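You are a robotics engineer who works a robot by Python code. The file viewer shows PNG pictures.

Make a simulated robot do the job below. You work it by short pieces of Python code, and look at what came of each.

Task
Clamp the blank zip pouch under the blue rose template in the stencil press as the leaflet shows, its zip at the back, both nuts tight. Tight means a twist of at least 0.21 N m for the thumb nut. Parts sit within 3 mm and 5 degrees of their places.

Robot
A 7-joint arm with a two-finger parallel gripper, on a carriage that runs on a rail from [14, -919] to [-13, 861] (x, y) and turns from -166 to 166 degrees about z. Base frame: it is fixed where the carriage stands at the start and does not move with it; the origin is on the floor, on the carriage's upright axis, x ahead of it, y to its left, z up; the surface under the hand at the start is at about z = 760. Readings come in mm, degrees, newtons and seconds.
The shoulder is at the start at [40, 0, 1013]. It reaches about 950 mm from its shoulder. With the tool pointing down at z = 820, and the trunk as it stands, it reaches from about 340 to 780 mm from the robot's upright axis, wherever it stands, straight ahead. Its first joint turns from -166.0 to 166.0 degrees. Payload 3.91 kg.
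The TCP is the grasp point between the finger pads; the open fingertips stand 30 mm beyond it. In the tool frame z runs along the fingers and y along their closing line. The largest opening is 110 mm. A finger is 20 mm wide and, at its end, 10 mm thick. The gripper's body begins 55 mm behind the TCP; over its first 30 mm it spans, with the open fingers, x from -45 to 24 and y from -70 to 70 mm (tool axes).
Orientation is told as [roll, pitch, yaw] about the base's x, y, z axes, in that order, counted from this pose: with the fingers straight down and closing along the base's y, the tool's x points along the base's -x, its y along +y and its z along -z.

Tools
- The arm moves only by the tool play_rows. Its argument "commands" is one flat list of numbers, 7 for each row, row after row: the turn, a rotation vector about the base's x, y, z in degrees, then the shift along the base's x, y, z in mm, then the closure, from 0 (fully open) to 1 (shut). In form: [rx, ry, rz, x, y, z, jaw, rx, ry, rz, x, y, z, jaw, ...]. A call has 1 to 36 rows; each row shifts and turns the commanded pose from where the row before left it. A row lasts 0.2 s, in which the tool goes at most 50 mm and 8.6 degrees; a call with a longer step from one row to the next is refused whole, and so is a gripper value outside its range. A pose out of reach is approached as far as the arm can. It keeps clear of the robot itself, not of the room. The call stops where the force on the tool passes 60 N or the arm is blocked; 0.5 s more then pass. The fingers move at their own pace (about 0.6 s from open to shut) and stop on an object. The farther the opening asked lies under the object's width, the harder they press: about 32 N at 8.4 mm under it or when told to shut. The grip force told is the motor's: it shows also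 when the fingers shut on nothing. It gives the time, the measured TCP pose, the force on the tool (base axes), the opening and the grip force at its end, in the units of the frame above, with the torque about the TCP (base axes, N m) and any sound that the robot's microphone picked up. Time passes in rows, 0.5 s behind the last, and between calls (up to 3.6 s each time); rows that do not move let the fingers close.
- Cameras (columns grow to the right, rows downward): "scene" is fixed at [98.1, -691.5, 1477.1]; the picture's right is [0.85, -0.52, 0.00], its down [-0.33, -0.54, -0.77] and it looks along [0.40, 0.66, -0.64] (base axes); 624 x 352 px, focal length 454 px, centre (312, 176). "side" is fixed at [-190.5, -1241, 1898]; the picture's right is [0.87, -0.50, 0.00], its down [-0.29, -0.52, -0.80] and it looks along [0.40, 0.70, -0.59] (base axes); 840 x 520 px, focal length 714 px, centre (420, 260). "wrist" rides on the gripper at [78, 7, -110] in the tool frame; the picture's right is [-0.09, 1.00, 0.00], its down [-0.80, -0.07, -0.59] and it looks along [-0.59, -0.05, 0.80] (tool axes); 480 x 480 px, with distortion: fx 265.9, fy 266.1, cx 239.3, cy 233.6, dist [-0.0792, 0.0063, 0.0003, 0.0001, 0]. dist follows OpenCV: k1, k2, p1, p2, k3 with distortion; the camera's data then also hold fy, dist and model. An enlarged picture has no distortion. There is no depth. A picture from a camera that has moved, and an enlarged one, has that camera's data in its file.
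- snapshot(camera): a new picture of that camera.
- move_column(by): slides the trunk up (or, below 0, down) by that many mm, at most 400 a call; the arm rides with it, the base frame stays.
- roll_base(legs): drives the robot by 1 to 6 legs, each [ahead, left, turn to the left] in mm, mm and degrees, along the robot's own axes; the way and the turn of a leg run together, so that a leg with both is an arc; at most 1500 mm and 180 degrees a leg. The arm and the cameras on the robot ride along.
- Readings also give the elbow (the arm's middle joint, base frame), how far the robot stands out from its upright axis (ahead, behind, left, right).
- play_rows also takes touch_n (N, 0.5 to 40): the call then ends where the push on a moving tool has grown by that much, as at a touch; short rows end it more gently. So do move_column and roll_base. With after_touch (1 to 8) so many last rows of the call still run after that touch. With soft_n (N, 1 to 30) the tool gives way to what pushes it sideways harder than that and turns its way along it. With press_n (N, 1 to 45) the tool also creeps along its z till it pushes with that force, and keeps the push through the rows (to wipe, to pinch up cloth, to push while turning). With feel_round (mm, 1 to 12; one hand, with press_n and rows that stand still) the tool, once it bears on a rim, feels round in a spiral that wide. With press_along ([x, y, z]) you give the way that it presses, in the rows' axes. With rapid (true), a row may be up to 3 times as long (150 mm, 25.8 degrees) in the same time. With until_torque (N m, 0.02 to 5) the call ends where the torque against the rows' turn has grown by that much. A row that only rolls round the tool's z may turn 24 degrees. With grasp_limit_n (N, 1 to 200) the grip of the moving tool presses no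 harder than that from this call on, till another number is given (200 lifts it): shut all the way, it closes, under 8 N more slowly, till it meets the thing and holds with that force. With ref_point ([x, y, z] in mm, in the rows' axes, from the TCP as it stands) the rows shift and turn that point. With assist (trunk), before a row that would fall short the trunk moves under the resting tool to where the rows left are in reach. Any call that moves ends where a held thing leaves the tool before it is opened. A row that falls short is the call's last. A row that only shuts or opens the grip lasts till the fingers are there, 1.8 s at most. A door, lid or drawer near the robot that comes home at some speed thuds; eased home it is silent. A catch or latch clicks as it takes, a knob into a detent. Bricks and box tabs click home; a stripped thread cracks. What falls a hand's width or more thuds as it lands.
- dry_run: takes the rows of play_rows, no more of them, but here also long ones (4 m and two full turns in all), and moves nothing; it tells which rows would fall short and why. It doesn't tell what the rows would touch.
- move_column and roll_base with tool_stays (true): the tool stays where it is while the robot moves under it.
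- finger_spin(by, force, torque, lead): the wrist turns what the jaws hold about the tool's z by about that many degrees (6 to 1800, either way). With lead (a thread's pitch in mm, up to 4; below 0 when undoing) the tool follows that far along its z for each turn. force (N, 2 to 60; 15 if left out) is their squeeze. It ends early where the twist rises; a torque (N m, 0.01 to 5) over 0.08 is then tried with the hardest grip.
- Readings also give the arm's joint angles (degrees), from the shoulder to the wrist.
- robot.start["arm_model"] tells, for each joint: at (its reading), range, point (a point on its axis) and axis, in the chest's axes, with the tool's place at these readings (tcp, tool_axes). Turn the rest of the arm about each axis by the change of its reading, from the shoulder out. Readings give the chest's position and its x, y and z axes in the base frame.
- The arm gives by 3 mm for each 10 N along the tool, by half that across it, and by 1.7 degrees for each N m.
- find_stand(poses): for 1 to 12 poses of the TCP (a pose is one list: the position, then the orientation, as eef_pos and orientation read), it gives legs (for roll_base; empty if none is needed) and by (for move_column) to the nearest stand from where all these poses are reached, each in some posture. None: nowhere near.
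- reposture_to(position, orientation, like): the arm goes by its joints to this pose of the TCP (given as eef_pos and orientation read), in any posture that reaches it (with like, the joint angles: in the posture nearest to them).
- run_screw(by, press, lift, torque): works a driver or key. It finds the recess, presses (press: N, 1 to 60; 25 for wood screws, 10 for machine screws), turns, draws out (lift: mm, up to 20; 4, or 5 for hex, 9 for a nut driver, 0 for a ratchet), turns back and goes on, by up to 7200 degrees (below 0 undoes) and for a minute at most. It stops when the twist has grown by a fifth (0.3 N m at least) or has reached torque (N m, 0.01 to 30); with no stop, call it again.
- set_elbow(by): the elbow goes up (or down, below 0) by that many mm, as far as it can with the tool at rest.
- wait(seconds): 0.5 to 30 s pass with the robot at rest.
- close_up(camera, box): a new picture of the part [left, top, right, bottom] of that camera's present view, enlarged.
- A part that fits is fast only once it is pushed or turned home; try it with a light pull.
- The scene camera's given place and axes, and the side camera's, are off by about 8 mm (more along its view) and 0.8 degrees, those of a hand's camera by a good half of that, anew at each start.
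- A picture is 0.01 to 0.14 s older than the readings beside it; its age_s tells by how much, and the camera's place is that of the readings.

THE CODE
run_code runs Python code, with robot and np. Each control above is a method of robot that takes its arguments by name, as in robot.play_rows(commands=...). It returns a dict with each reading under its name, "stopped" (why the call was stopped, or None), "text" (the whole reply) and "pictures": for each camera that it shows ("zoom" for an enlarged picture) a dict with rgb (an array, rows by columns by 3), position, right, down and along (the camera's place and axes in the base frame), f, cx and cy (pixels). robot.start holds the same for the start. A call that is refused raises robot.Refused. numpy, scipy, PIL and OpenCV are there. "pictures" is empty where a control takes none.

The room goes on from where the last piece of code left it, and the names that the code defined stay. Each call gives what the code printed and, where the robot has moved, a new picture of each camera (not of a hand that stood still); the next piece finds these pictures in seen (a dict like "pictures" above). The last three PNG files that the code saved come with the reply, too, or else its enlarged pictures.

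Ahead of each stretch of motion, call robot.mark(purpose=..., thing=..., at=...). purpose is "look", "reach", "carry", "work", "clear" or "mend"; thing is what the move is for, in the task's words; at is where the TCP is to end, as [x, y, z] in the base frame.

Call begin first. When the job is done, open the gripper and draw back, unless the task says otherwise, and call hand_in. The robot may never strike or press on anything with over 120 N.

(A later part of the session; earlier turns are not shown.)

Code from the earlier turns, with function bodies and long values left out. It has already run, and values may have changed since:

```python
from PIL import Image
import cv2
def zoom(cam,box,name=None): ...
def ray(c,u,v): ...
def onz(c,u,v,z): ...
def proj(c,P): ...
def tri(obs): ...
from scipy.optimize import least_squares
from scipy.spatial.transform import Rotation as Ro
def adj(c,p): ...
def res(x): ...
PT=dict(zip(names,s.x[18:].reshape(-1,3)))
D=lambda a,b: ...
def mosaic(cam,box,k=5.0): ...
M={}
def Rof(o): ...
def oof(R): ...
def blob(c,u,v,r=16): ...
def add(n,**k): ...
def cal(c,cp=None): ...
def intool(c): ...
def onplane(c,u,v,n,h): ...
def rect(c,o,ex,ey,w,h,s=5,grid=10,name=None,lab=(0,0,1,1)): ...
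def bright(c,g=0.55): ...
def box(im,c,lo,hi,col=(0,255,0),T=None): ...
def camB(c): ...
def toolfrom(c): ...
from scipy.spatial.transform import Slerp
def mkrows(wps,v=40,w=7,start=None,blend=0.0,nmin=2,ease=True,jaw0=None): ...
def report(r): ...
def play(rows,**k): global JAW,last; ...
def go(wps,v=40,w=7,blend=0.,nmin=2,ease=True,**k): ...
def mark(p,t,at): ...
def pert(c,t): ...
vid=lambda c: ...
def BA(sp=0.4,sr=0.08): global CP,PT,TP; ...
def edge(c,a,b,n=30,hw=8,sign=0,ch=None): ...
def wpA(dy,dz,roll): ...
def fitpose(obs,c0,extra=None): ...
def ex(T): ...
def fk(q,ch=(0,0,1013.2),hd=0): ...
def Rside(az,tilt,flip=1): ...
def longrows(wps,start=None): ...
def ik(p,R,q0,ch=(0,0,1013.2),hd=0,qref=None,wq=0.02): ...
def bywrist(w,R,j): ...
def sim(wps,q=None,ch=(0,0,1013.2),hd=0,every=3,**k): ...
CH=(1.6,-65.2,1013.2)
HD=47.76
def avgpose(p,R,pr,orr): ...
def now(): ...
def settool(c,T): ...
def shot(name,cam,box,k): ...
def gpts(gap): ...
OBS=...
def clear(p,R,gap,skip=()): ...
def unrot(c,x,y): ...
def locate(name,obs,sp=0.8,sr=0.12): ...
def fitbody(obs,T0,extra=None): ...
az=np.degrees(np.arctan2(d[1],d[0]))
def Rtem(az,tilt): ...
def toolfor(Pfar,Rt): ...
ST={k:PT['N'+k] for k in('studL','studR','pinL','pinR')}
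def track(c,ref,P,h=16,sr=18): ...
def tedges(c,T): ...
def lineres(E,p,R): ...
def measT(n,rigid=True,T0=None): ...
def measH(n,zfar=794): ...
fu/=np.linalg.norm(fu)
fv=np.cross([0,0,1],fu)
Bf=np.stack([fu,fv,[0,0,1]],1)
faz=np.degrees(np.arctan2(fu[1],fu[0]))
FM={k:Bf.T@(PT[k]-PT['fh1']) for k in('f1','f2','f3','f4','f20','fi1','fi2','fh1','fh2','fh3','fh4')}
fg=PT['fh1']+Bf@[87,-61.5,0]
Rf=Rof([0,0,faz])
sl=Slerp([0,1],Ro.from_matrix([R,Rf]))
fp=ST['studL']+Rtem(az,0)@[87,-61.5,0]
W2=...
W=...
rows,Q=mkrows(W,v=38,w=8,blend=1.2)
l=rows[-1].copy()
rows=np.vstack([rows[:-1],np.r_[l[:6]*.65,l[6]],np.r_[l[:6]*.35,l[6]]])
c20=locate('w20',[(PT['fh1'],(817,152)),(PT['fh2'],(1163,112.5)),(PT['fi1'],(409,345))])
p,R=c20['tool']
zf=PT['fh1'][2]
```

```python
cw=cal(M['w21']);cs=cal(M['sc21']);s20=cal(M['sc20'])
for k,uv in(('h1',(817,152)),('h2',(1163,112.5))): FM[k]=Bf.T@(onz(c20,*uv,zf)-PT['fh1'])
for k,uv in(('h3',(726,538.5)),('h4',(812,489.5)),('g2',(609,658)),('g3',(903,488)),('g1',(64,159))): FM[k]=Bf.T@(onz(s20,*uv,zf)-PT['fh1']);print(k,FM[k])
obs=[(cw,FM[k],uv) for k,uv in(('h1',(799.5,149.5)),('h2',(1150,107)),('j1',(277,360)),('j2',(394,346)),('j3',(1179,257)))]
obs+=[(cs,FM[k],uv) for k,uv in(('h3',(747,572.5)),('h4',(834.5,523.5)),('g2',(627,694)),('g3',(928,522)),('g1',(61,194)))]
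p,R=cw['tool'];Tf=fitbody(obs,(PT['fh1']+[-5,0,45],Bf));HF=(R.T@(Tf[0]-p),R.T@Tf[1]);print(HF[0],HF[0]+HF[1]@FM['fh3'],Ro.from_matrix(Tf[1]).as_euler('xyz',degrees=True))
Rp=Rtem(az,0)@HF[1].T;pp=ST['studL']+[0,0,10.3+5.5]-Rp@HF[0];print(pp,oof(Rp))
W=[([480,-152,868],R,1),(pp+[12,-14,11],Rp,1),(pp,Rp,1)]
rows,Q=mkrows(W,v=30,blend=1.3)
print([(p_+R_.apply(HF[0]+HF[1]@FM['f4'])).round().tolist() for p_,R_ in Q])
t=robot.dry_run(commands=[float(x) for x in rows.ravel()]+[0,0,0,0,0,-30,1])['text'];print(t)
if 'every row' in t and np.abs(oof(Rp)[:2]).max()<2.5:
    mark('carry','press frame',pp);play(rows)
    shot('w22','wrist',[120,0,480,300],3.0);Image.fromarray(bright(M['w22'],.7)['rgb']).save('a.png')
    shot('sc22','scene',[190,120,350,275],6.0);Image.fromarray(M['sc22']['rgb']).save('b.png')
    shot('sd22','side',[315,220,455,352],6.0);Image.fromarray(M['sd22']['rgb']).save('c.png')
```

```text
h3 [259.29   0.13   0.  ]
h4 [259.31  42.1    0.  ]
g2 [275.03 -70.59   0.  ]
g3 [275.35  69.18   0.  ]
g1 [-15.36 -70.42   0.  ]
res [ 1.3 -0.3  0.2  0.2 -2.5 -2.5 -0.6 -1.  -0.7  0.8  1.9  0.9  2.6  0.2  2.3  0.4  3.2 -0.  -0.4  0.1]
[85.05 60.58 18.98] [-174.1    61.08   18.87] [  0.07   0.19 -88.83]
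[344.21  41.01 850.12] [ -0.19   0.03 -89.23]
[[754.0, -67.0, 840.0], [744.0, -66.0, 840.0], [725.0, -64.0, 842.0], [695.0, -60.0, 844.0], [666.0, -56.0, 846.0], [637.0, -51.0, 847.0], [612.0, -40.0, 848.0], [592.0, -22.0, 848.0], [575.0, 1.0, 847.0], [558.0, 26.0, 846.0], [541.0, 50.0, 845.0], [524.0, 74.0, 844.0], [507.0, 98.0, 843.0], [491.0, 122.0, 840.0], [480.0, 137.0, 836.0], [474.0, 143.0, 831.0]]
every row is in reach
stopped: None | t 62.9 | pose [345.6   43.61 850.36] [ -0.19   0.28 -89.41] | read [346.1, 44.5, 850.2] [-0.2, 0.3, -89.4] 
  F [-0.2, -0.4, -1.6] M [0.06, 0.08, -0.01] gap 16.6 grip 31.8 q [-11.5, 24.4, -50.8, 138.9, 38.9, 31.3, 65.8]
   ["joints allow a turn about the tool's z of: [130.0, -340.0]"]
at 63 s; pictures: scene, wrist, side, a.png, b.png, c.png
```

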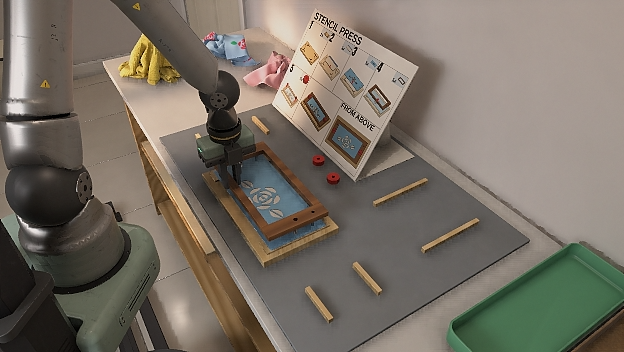

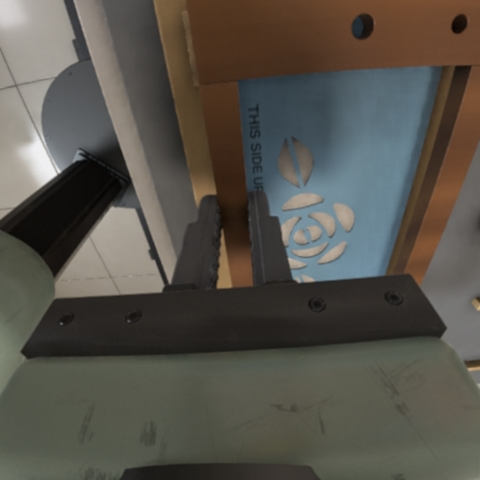

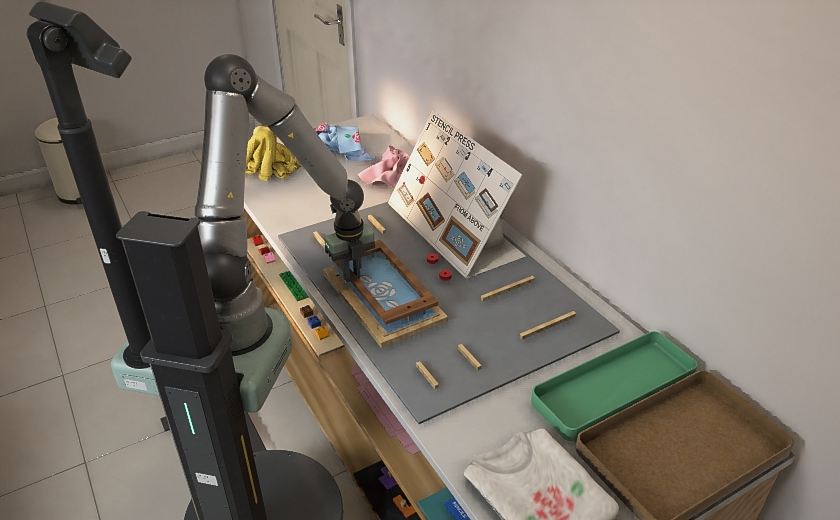

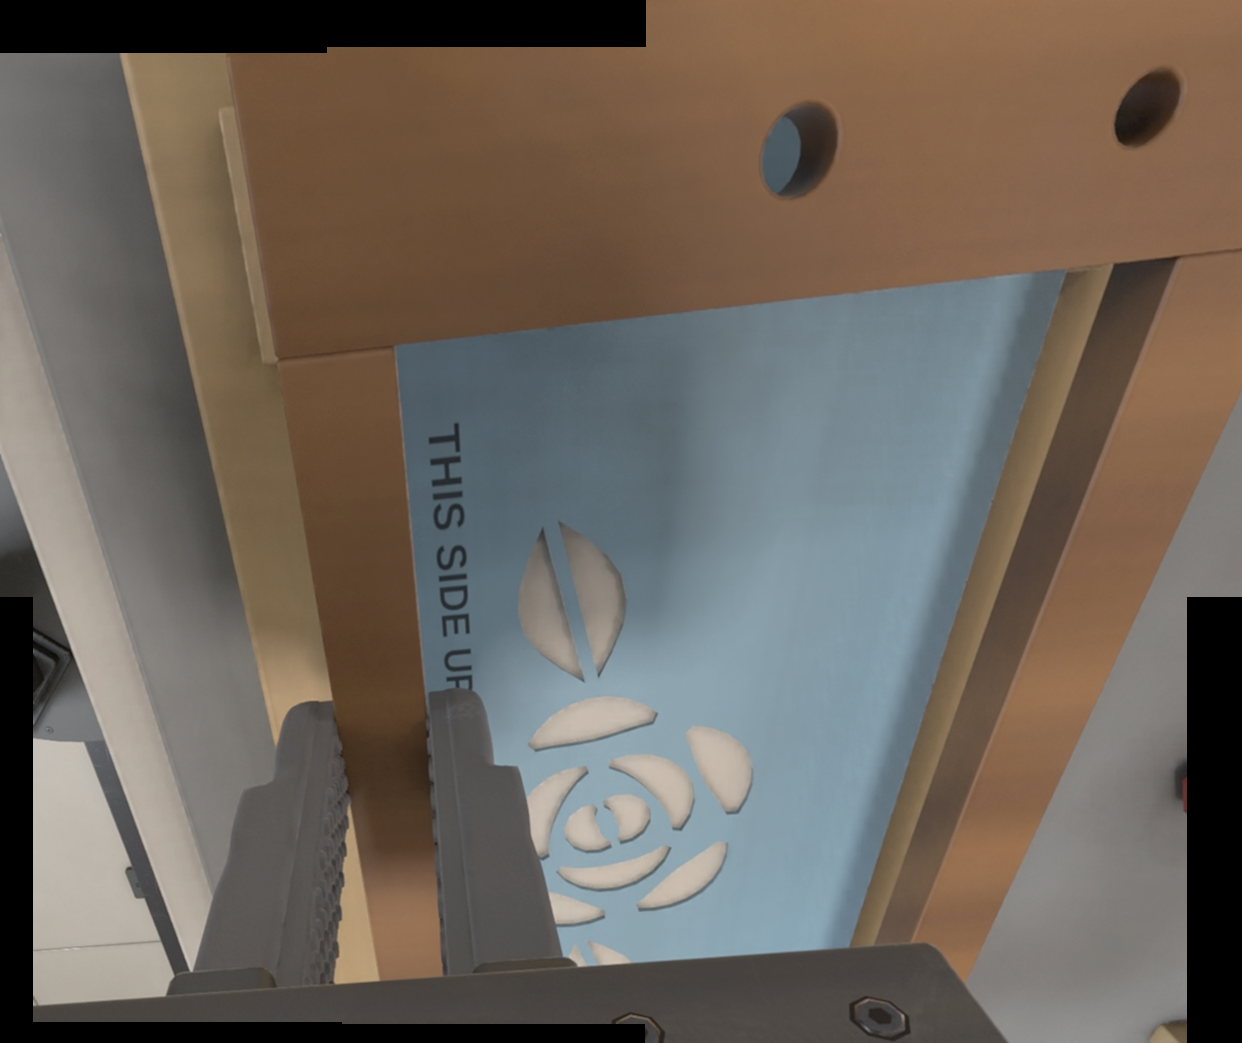

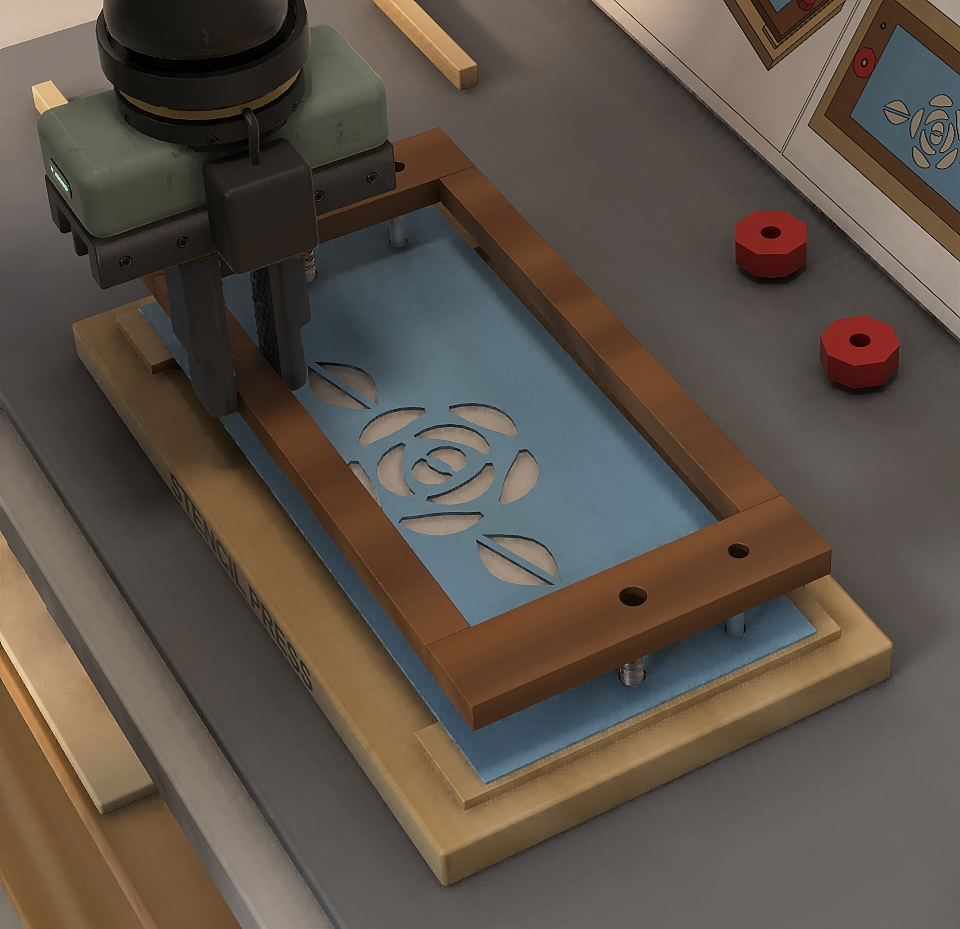

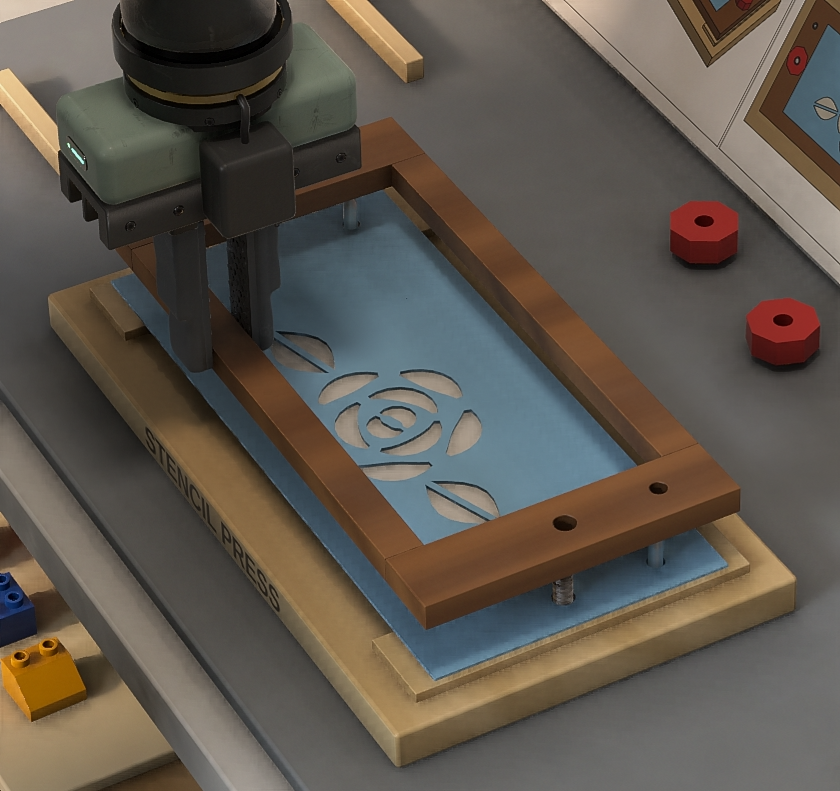

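```python
ZT=793.3;s19=cal(M['sc19']);d19=cal(M['sd19'])
def feat(im):
    im=im.astype(np.float32);bg=cv2.medianBlur(im.astype(np.uint8),151).astype(np.float32)
    blue=(im[...,2]-im[...,0])/(im.sum(2)+1);m=(blue>np.percentile(blue,60)*.8).astype(np.float32)
    g=im.sum(2);b=cv2.GaussianBlur(g*m,(0,0),25)/(cv2.GaussianBlur(m,(0,0),25)+1e-6)
    return cv2.GaussianBlur(((blue<np.percentile(blue,60)*.55)|(g<.82*b)).astype(np.float32),(0,0),2)
def roseobs(cw,show=False):
    o=(362,85,ZT);S=8;ims=[rect(c,o,(1,0,0),(0,-1,0),85,135,s=S,grid=0) for c in(s19,d19,cw)];F=[feat(i) for i in ims];ob=[]
    for (x,y,hw,hh) in((368,62,5,9),(368,38,5,9),(404,47,16,20),(405,20,16,8),(426,4,10,14),(420,-17,12,12)):
        u,v=int((x-o[0])*S),int((o[1]-y)*S);sr=min(32,u-hw*S)
        ds=[]
        for f in F[:2]:
            m=cv2.matchTemplate(F[2][v-hh*S-32:v+hh*S+32,u-hw*S-sr:u+hw*S+32],f[v-hh*S:v+hh*S,u-hw*S:u+hw*S],cv2.TM_CCOEFF_NORMED);_,sc,_,l=cv2.minMaxLoc(m);ds.append(((l[0]-sr)/S,-(l[1]-32)/S,sc))
        ds=np.array(ds)
        if show: print(x,y,ds.ravel())
        if ds[:,2].min()>.6: ob.append((np.array([x,y,ZT]),proj(cw,np.array([x+ds[:,0].mean(),y+ds[:,1].mean(),ZT]))))
    if show: Image.fromarray(np.hstack(ims[::2]+[(np.stack(F,2)*255).astype(np.uint8)])[:,:1990]).save('a.png')
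    return ob
w=cal(M['w22']);cs=cal(M['sc22']);cd=cal(M['sd22'])
ob=roseobs(w,True)+[(PT['NrLfi'],(263,361))]
sd0=cal(M['sd0'])
fw=[(FM[k],uv) for k,uv in(('h1',(799.5,149.5)),('h2',(1149.5,107.5)),('j1',(277,360)),('j2',(394,346)),('j3',(1178,257)))]
fs=[(cs,FM[k],uv) for k,uv in(('h3',(633,596)),('h4',(738.5,550.5)),('g2',(472,706)),('g3',(831,549)),('f4',(439,126)),('j3',(440,180)))]
fs+=[(cd,FM[k],uv) for k,uv in(('h3',(565,523)),('h4',(658,487.5)),('g2',(425,607)),('g3',(740,489)),('f4',(391,117)),('j3',(391,165)))]
p,R=w['tool'];T0=(p+R@HF[0],R@HF[1])
def res(x):
    c=pert(w,x[:6]);fp_,fR=T0[0]+x[6:9],Ro.from_rotvec(np.radians(x[9:])).as_matrix()@T0[1]
    return np.r_[np.ravel([proj(c,P)-uv for P,uv in ob])/1.2,np.ravel([proj(c,fp_+fR@P)-uv for P,uv in fw])/1.5,np.ravel([proj(k,fp_+fR@P)-uv for k,P,uv in fs]),x[:6]/np.array([.7]*3+[.12]*3)]
so=least_squares(res,np.zeros(12),loss='soft_l1');x=so.x;print(x,so.fun.round(1))
W22=pert(w,x[:6]);p,R=W22['tool'];Tf=(T0[0]+x[6:9],Ro.from_rotvec(np.radians(x[9:])).as_matrix()@T0[1]);HF=(R.T@(Tf[0]-p),R.T@Tf[1])
def frep(Tf):
    print(Ro.from_matrix(Tf[1]).as_euler('xyz',degrees=True));o={}
    for a,b in(('h1','studL'),('h2','pinL'),('h3','studR'),('h4','pinR')): o[a]=Tf[0]+Tf[1]@(FM[a]-[0,0,10.2])-ST[b];print(a,o[a])
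    return o
o=frep(Tf)
```

```text
368 62 [-1.   -2.12  0.88 -1.   -2.12  0.87]
368 38 [-1.   -2.25  0.22 -1.   -2.25  0.21]
404 47 [-1.12 -1.5   1.   -1.   -1.5   1.  ]
405 20 [-1.12 -1.5   1.   -1.   -1.5   0.99]
426 4 [-1.   -1.5   1.   -0.88 -1.62  1.  ]
420 -17 [-1.12 -1.5   1.   -1.12 -1.62  1.  ]
[ 1.15  0.61 -1.14 -0.08  0.03  0.22  0.97  0.76 -1.38  0.06  0.53  0.3 ] [ 0.  -4.   1.2 -0.7  0.7 -0.1  0.4  0.2  0.5  0.4 -1.   9.7  1.5  0.  -0.6 -0.1 -1.  -0.7  0.5  0.  -1.1  0.2  1.1 -0.4  0.9 -0.3 -1.9  0.9  0.   0.4  1.1
  0.4 -4.1 -1.   1.  -0.4  1.4  0.4 -1.3 -0.   0.3 -0.4  1.2 -1.  -2.1 -0.5  1.6  0.9 -1.6 -0.6  0.3  1.8]
[ -0.53   0.31 -89.01]
h1 [2.8  3.46 4.82]
h2 [ 2.41  3.16 11.09]
h3 [3.13 3.05 3.34]
h4 [3.39 3.44 9.58]
at 63 s; pictures: a.png
```

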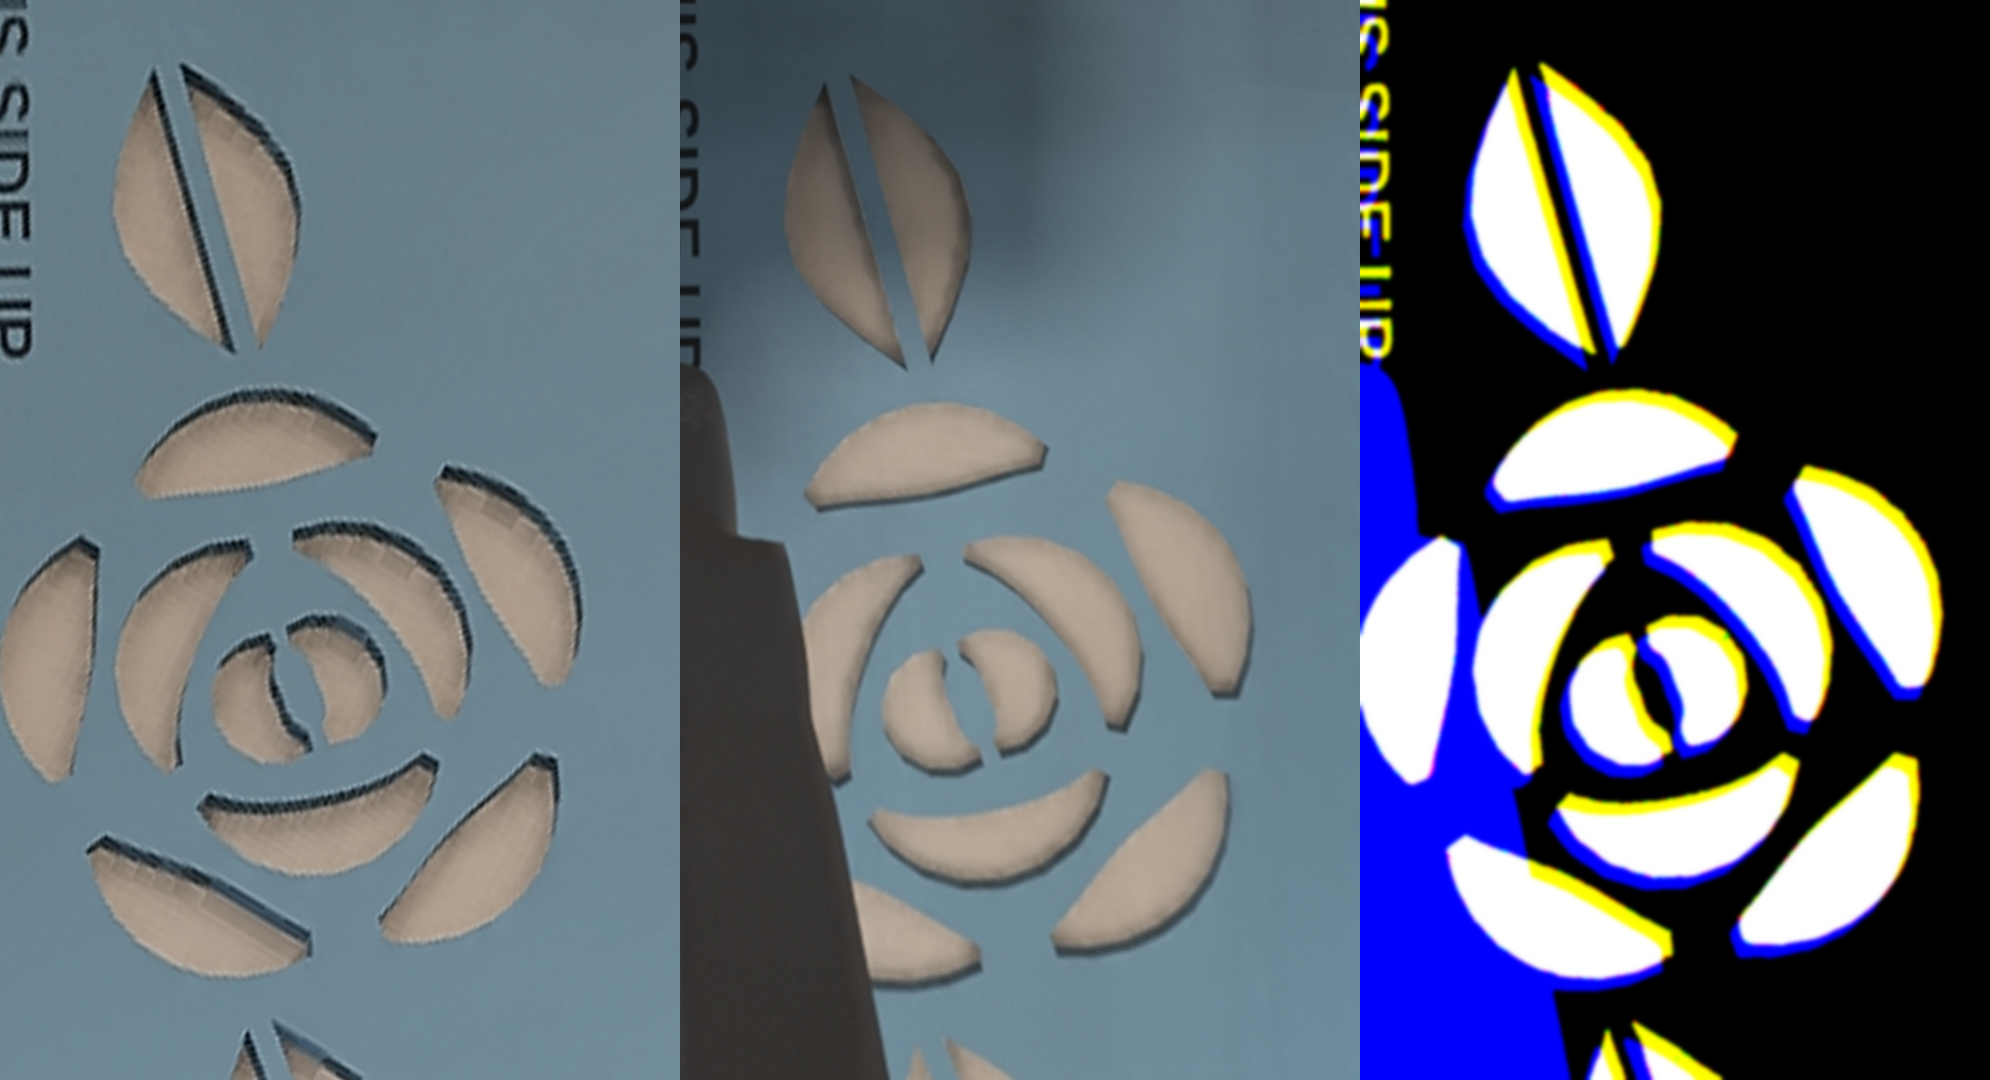

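```python
print(PT['NrLfi'],PT['rL_fi'],PT['rL_fo'],onz(W22,263,361,791.8),onz(W22,219,108,791.8),onz(s19,152,366,791.8),onz(s19,117,316,791.8))
im=bright(M['w22'],.7)['rgb'].copy()
for P in(PT['NrLfi'],PT['rL_fo'],PT['rL_fi']): cv2.circle(im,tuple(proj(W22,P).round().astype(int)),2,(0,255,0),-1)
a=cv2.resize(im[80:400,170:330],None,fx=3,fy=3,interpolation=cv2.INTER_CUBIC)
im=bright(M['sc22'],.6)['rgb'].copy();im=cv2.resize(im,None,fx=2,fy=2,interpolation=cv2.INTER_CUBIC);c2=dict(cs,f=cs['f']*2,cx=cs['cx']*2+.5,cy=cs['cy']*2+.5)
box(im,c2,(-15.6,-70.2,-10.2),(275.2,70.2,0),T=Tf);box(im,c2,(15.8,-52.4,-10.2),(243.3,52.4,0),T=Tf)
Image.fromarray(a).save('a.png');Image.fromarray(im[200:1520,260:1720]).save('b.png');print({k:FM[k] for k in('h1','h2','j1','j2','j3')})
```

```text
[328.97 107.64 792.54] [329.13 108.54 792.32] [328.79 143.89 792.42] [329.42 109.39 791.8 ] [328.89 144.37 791.8 ] [329.75 108.87 791.8 ] [329.5  144.86 791.8 ]
{'h1': array([-0.14,  0.27,  0.  ]), 'h2': array([ 0.01, 41.79,  0.  ]), 'j1': array([ 15.67, -69.14,   0.  ]), 'j2': array([ 15.8 , -52.31,   0.  ]), 'j3': array([16.1 , 52.33,  0.  ])}
at 63 s; pictures: a.png, b.png
```

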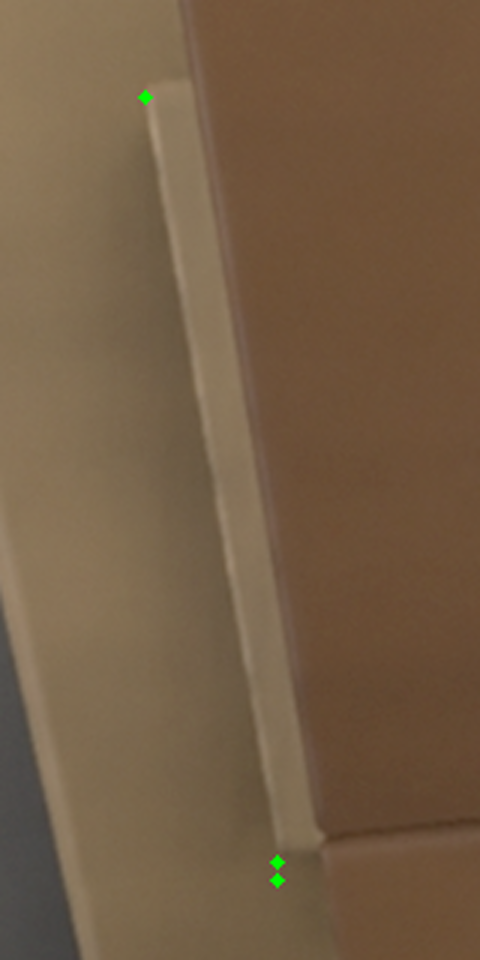

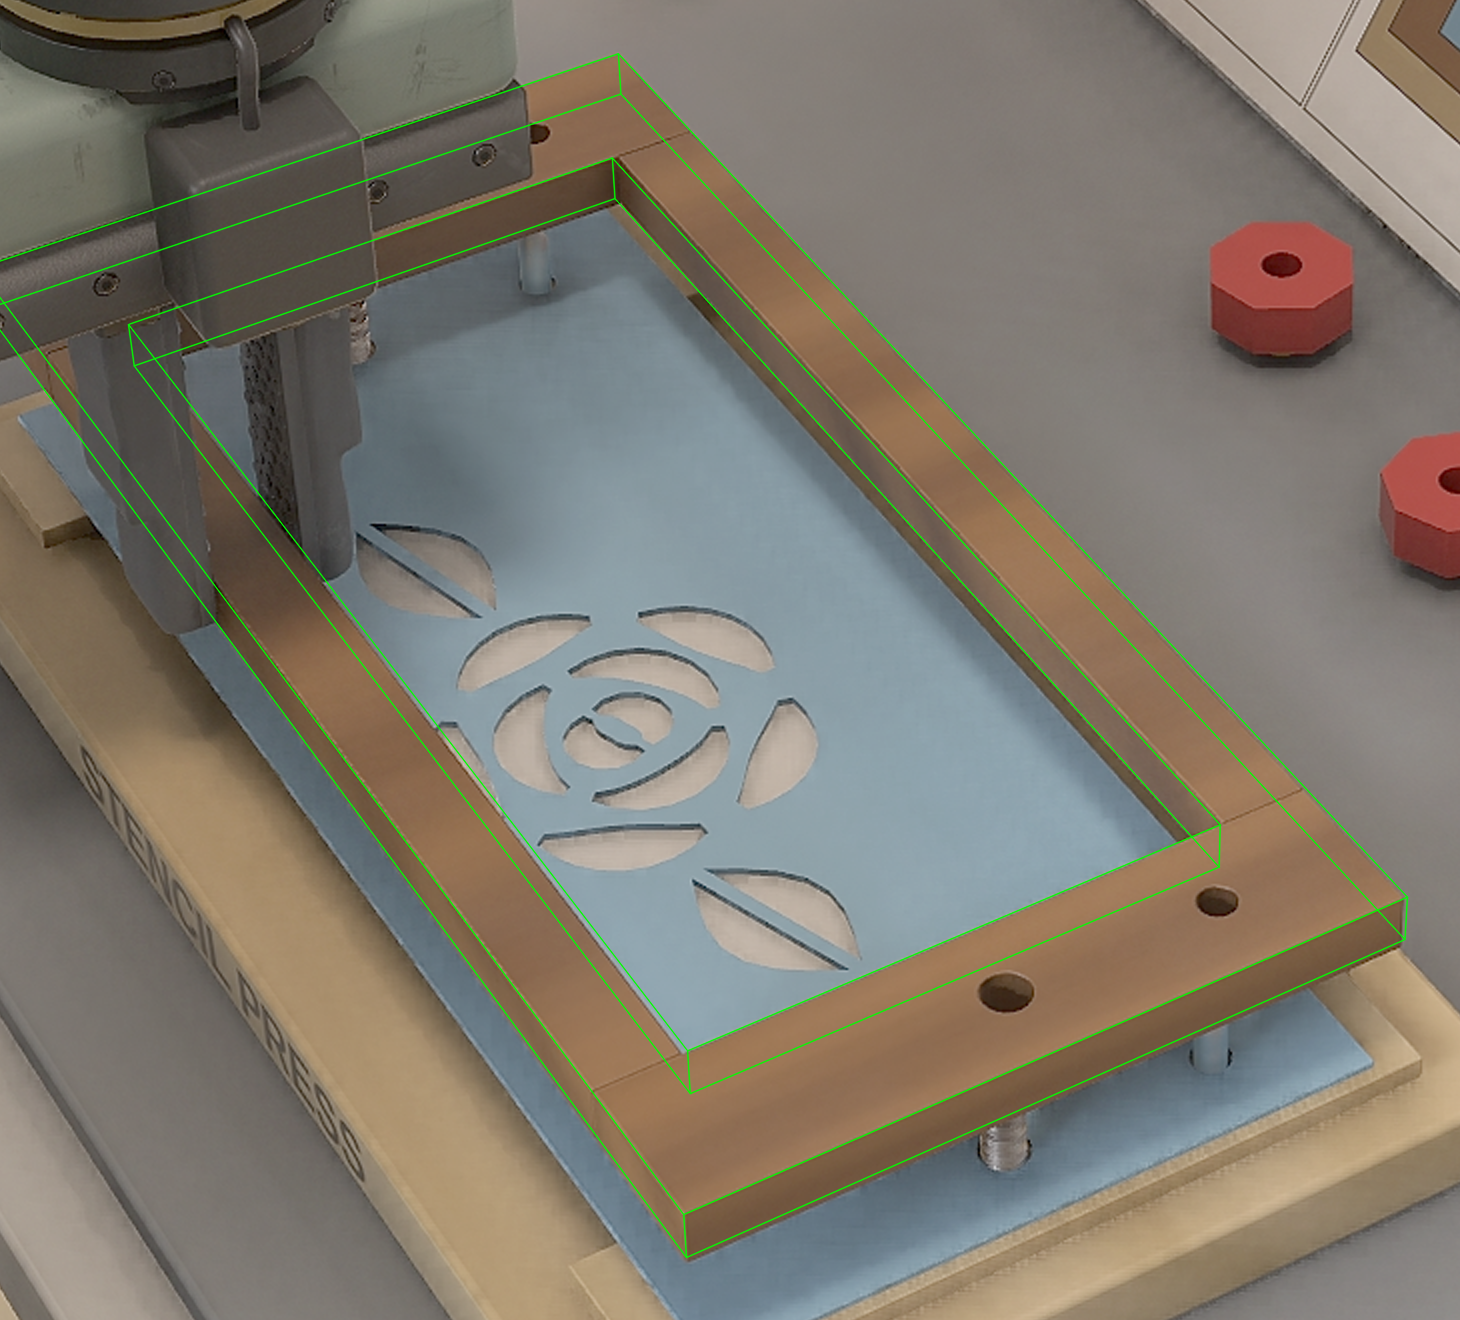

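```python
p,R=W22['tool'];cen=R@(HF[0]+HF[1]@[129.6,0,-12])
mark('carry','press frame',p+[-2.9,-3.3,0])
play([[-.1,-.15,-.03,-1.45,-1.65,0,1]]*2,ref_point=[float(x) for x in cen])
FT=11.8
def frep(Tf):
    print(Ro.from_matrix(Tf[1]).as_euler('xyz',degrees=True));o={}
    for a,b in(('h1','studL'),('h2','pinL'),('h3','studR'),('h4','pinR')): o[a]=Tf[0]+Tf[1]@(FM[a]-[0,0,FT])-ST[b];print(a,o[a])
    return o
Tf22=Tf;CS22,CD22=cs,cd
def track2(c,ref,a,b,h=22,sr=14):
    ai=np.round(a).astype(int);bi=np.round(b).astype(int)
    t=ref['rgb'][ai[1]-h:ai[1]+h+1,ai[0]-h:ai[0]+h+1];s=c['rgb'][bi[1]-h-sr:bi[1]+h+sr+1,bi[0]-h-sr:bi[0]+h+sr+1]
    m=cv2.matchTemplate(s,t,cv2.TM_CCOEFF_NORMED);m2=cv2.resize(m,None,fx=8,fy=8,interpolation=cv2.INTER_CUBIC);_,sc,_,l=cv2.minMaxLoc(m2)
    return bi-sr+(np.array(l)+.5)/8-.5+(np.array(a)-ai)
def measF(n):
    w=cal(shot('w%d'%n,'wrist',[120,0,480,300],3.0));s=cal(shot('sc%d'%n,'scene',[190,120,350,275],6.0));d=cal(shot('sd%d'%n,'side',[315,220,455,352],6.0))
    p,R=w['tool'];ob=[o for o in roseobs(w) if o[0][0]>380]
    fs=[(c,FM[k],track2(c,ref,proj(ref,Tf22[0]+Tf22[1]@FM[k]),proj(c,p+R@(HF[0]+HF[1]@FM[k])))) for c,ref in((s,CS22),(d,CD22)) for k in('h3','h4')]
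    def res(t):
        c=pert(w,t);p,R=c['tool']
        return np.r_[np.ravel([proj(c,P)-uv for P,uv in ob]),np.ravel([proj(k,p+R@(HF[0]+HF[1]@P))-uv for k,P,uv in fs])*2,t/np.array([1]*3+[.12]*3)]
    so=least_squares(res,np.zeros(6),loss='soft_l1');print(so.x,so.fun.round(1));p,R=pert(w,so.x)['tool'];T=(p+R@HF[0],R@HF[1])
    Image.fromarray(bright(w,.7)['rgb']).save('a.png');Image.fromarray(s['rgb']).save('b.png')
    return frep(T)
o=measF(23)
```

```text
stopped: None | t 63.7 | pose [343.66  37.67 850.79] [  0.04   0.07 -89.45] | read [342.8, 36.9, 850.8] [0.1, 0.1, -89.4] 
  F [0.1, -0.3, -0.5] M [0.07, 0.06, 0.0] gap 16.6 grip 31.8 q [-11.3, 23.9, -51.1, 139.8, 38.8, 30.4, 65.3]
   ["joints allow a turn about the tool's z of: [130.0, -340.0]"]
[ 0.55  1.69 -1.54  0.01  0.01  0.06] [ 0.2 -1.  -0.3 -0.1 -0.3  0.1  0.1  0.4 -0.   0.  -0.2  0.1 -0.2 -0.1  0.1 -0.1  0.5  1.7 -1.5  0.1  0.1  0.5]
[ -0.28   0.2  -89.2 ]
h1 [ 0.67 -1.66  3.35]
h2 [ 0.29 -2.09  9.81]
h3 [ 0.12 -2.08  2.38]
h4 [ 0.39 -1.83  8.81]
at 64 s; pictures: scene, wrist, side, a.png, b.png
```

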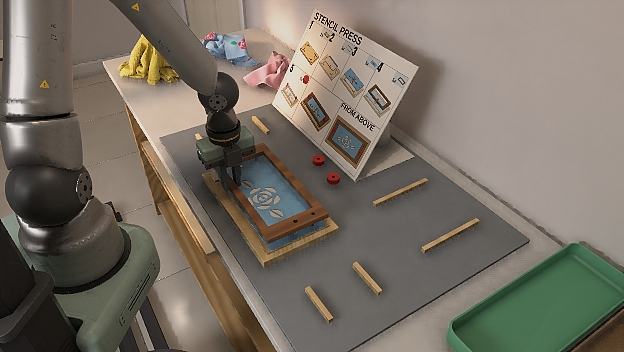

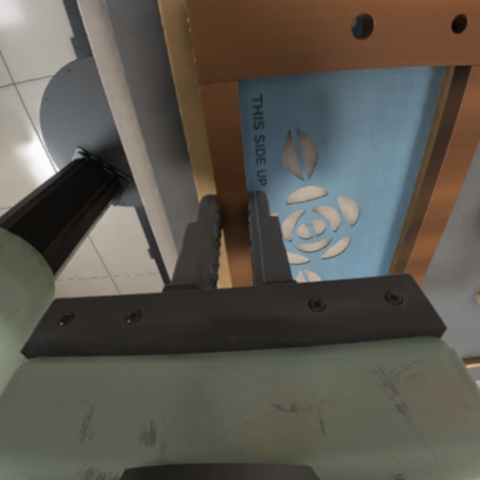

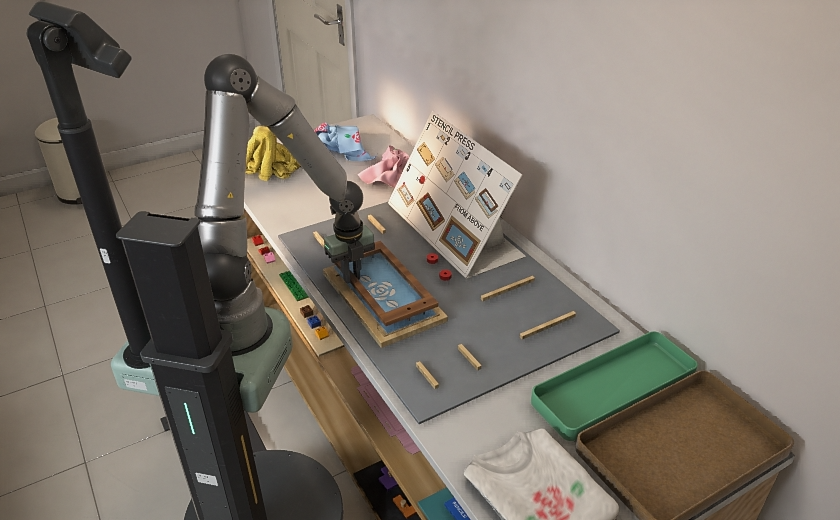

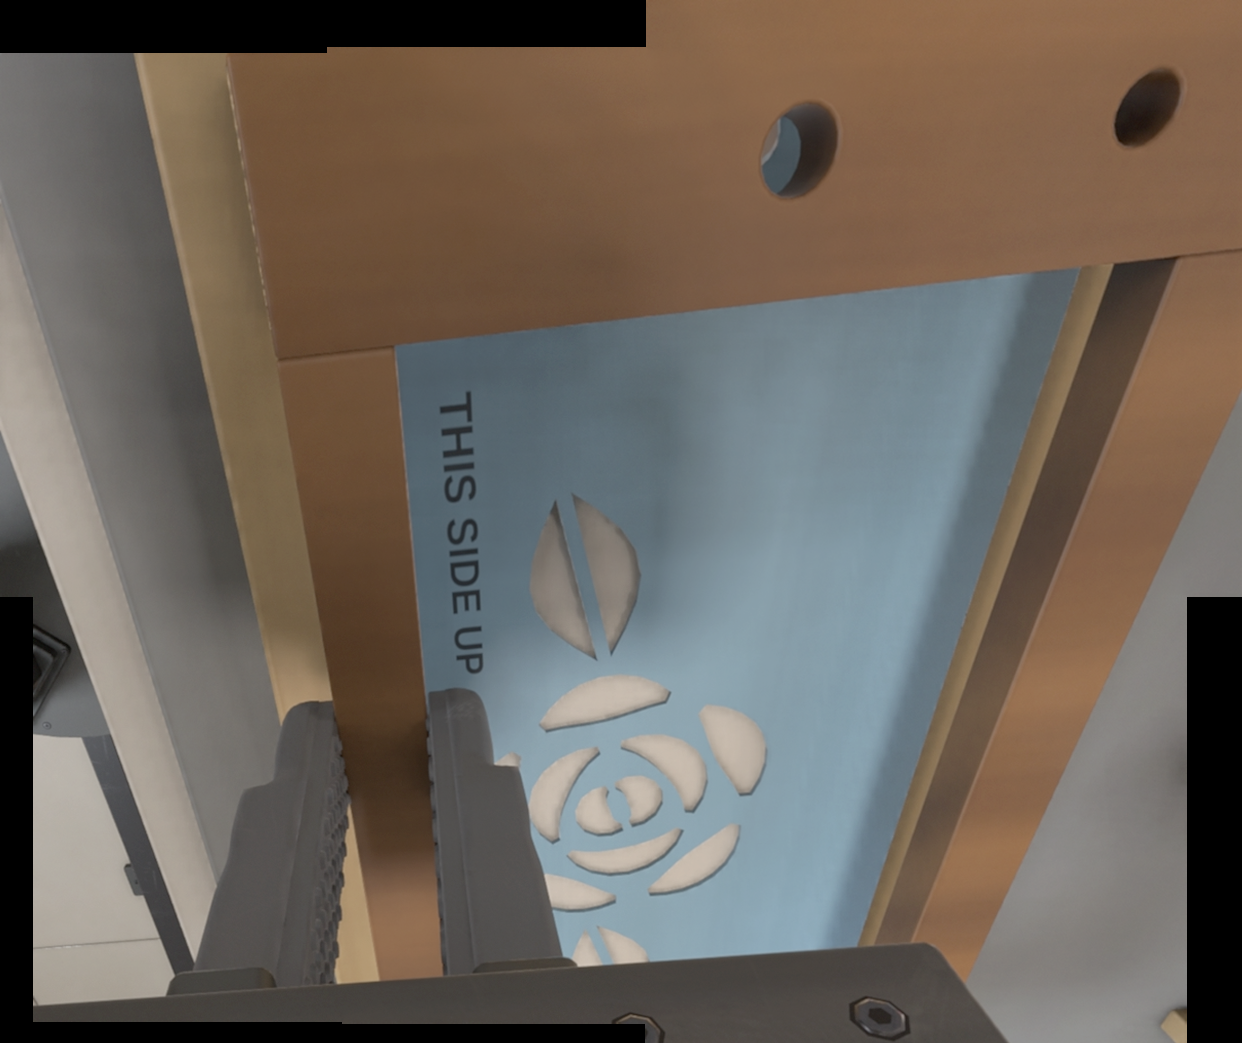

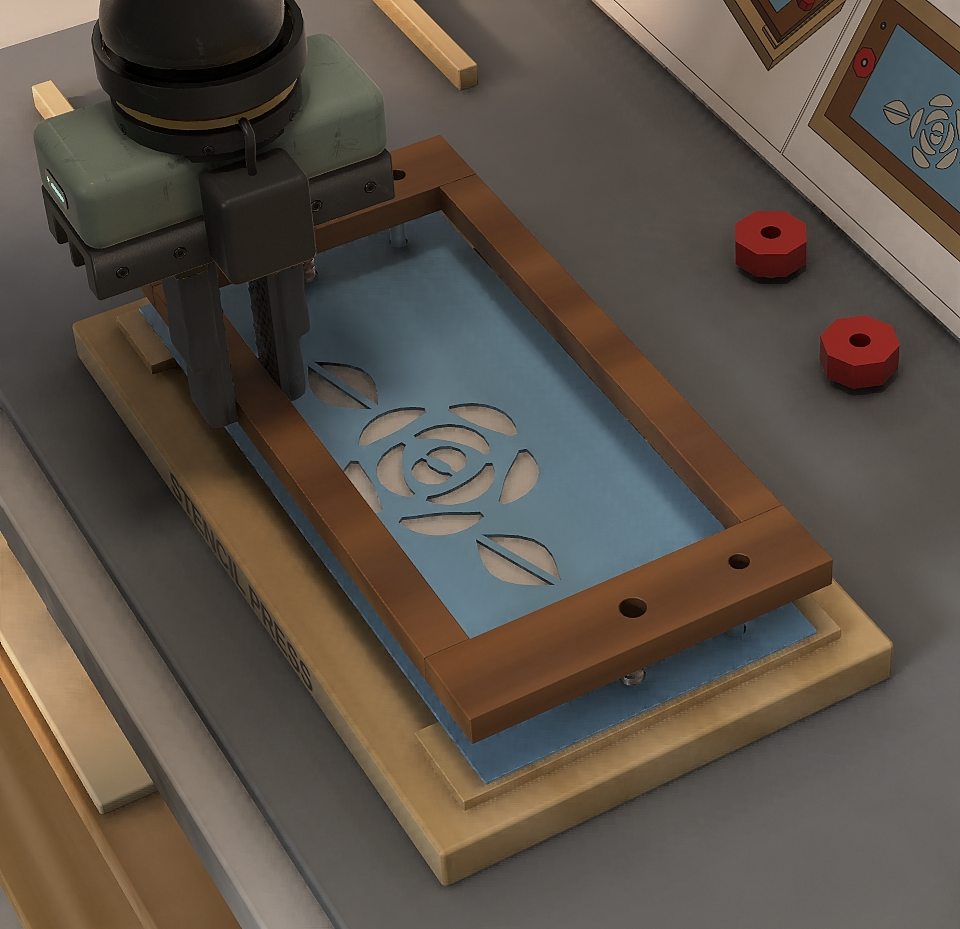

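```python
p,R=now()
mark('carry','press frame',p+[-.25,1.2,-25.5])
rows=[[0,0,.04,-.25,1.2,-.6,1]]+[[0,0,0,0,0,-dz,1] for dz in(.9,1,1.2,1.3,1.5,2,2,2.5,3,3,3,2,1.2,.8,.6)]
play(rows,touch_n=3)
o=measF(24)
```

```text
stopped: stopped in row 7: the force on the tool changed by as much as was asked; the commanded pose now lies on the row's line, as far along as the tool got | t 65.6 | pose [343.55  39.94 846.38] [ -0.     0.09 -89.42] | read [343.4, 39.8, 846.7] [0.0, 0.1, -89.4] 
  F [0.3, 0.8, -0.6] M [0.08, 0.09, 0.0] gap 16.6 grip 32.2 q [-10.6, 24.4, -50.1, 139.8, 39.6, 30.0, 64.7]
   ["joints allow a turn about the tool's z of: [130.0, -340.0]", "stopped in row 7: the force on the tool changed by as much as was asked; the commanded pose now lies on the row's line, as far along as the tool got"]
[ 0.39  0.52 -0.56  0.   -0.03  0.07] [ 0.1 -0.7 -0.1 -0.  -0.2  0.2  0.1  0.2 -0.  -0.7 -0.1  0.6  0.  -0.4 -0.1  0.6  0.4  0.5 -0.6  0.  -0.3  0.6]
[ -0.28   0.2  -89.16]
h1 [ 0.34 -0.51 -0.08]
h2 [-0.05 -0.92  6.38]
h3 [-0.01 -0.94 -1.04]
h4 [ 0.26 -0.66  5.39]
at 66 s; pictures: scene, wrist, side, a.png, b.png
```

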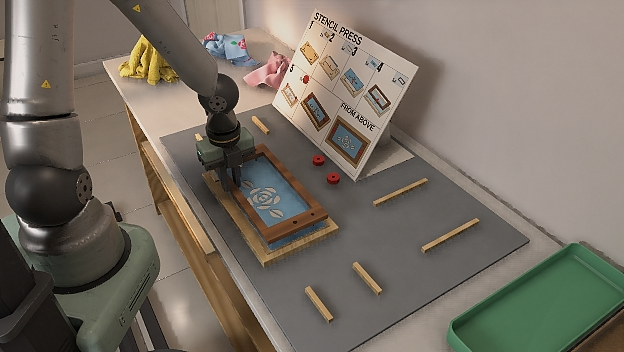

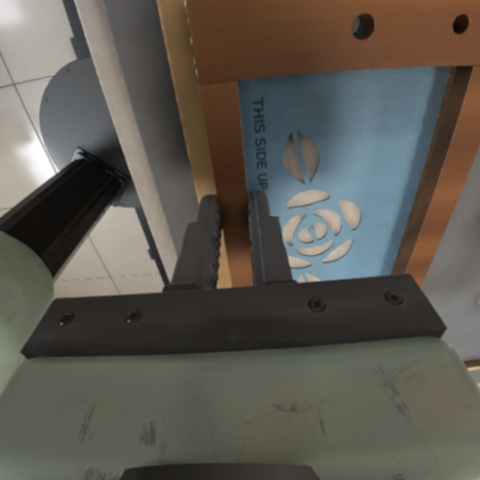

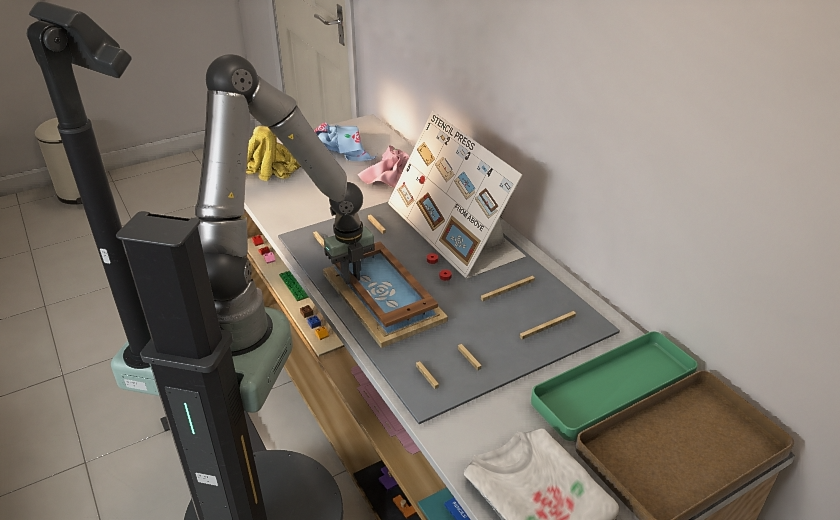

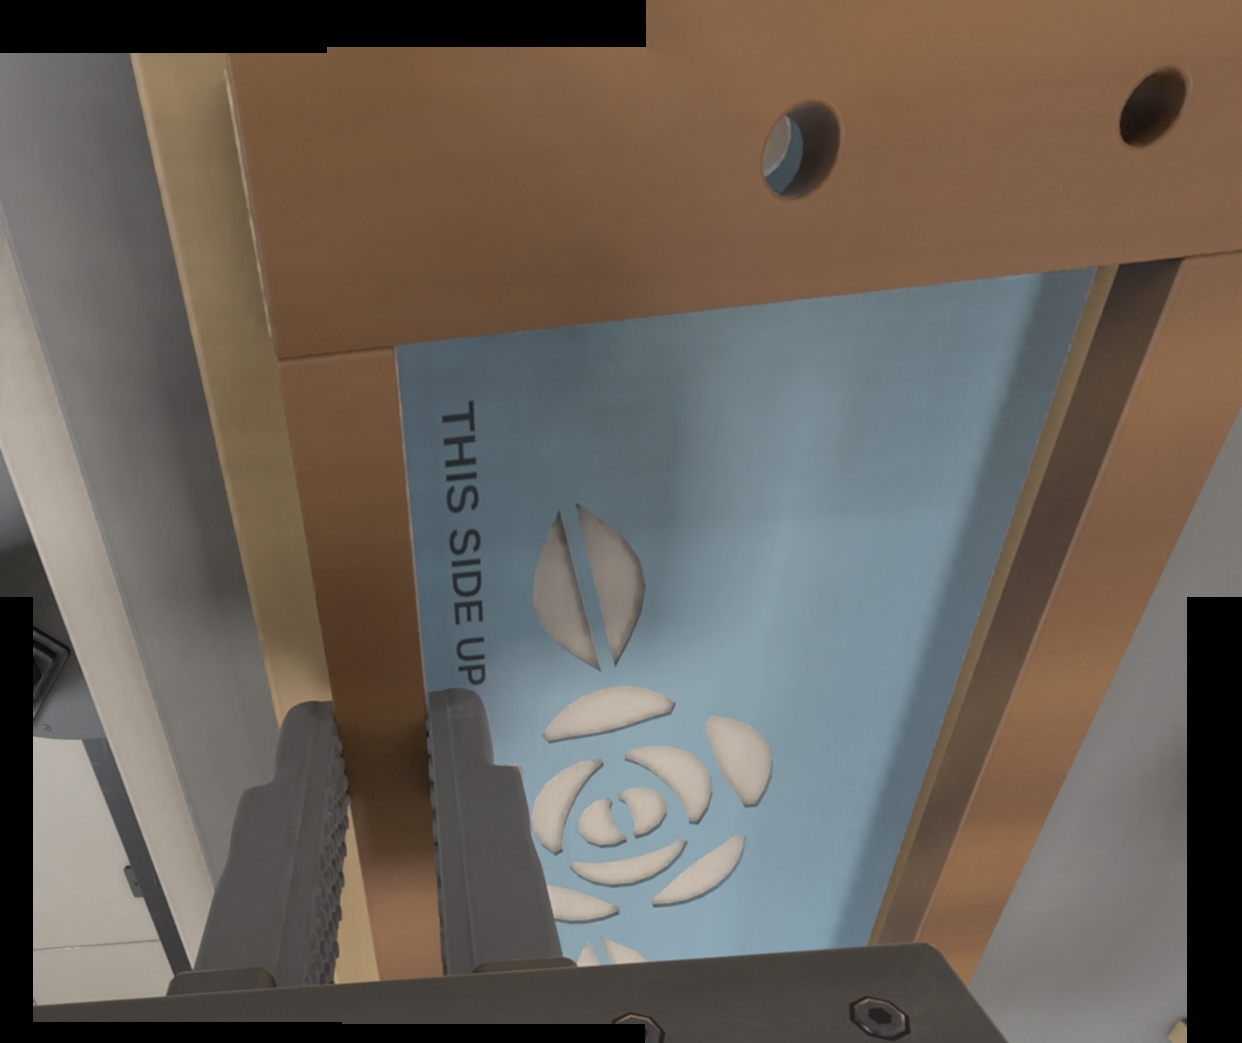

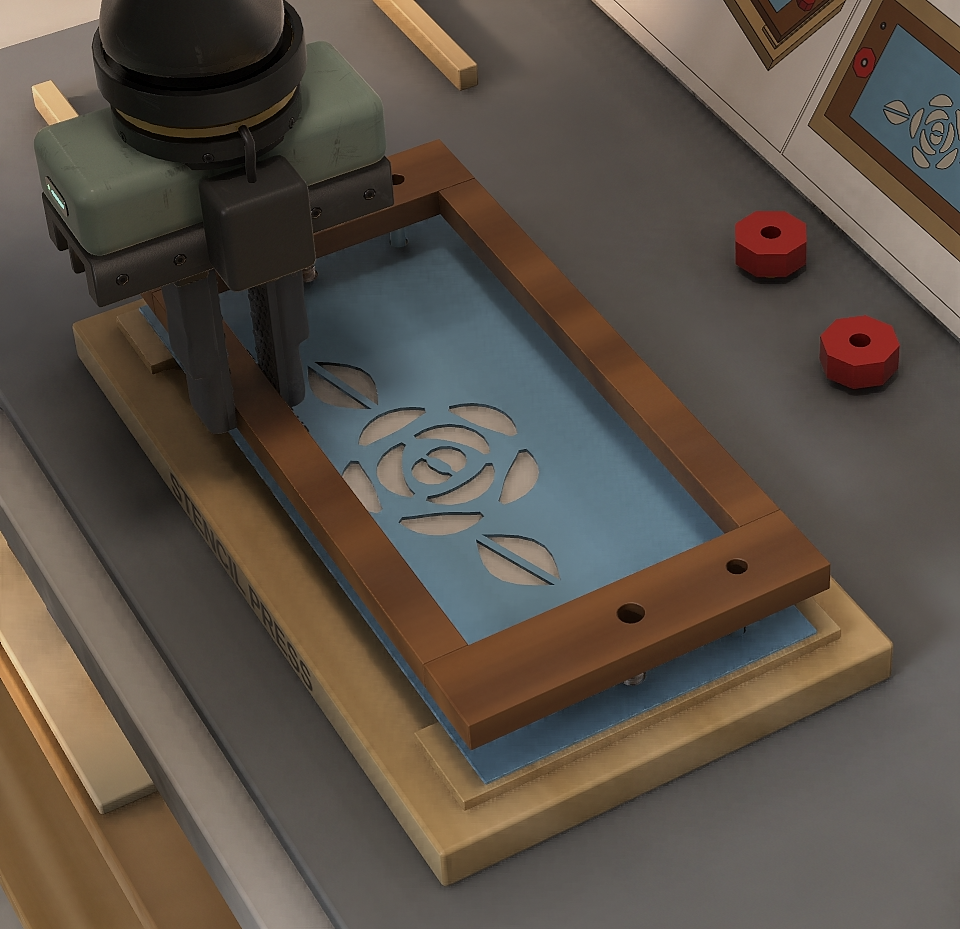

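```python
z=cal(shot('wz24','wrist',[335,0,390,55],8.0));p,R=z['tool'];hb=p+R@(HF[0]+HF[1]@(FM['h1']-[0,0,FT]))
im=rect(bright(z,.6),hb+[-10,10,0],(1,0,0),(0,-1,0),20,20,s=40,grid=1,lab=(-10,10,1,-1))
cv2.circle(im,(400,400),int(4.75*40),(255,0,0),1);Image.fromarray(im).save('a.png')
```

```text
at 66 s; pictures: a.png
```

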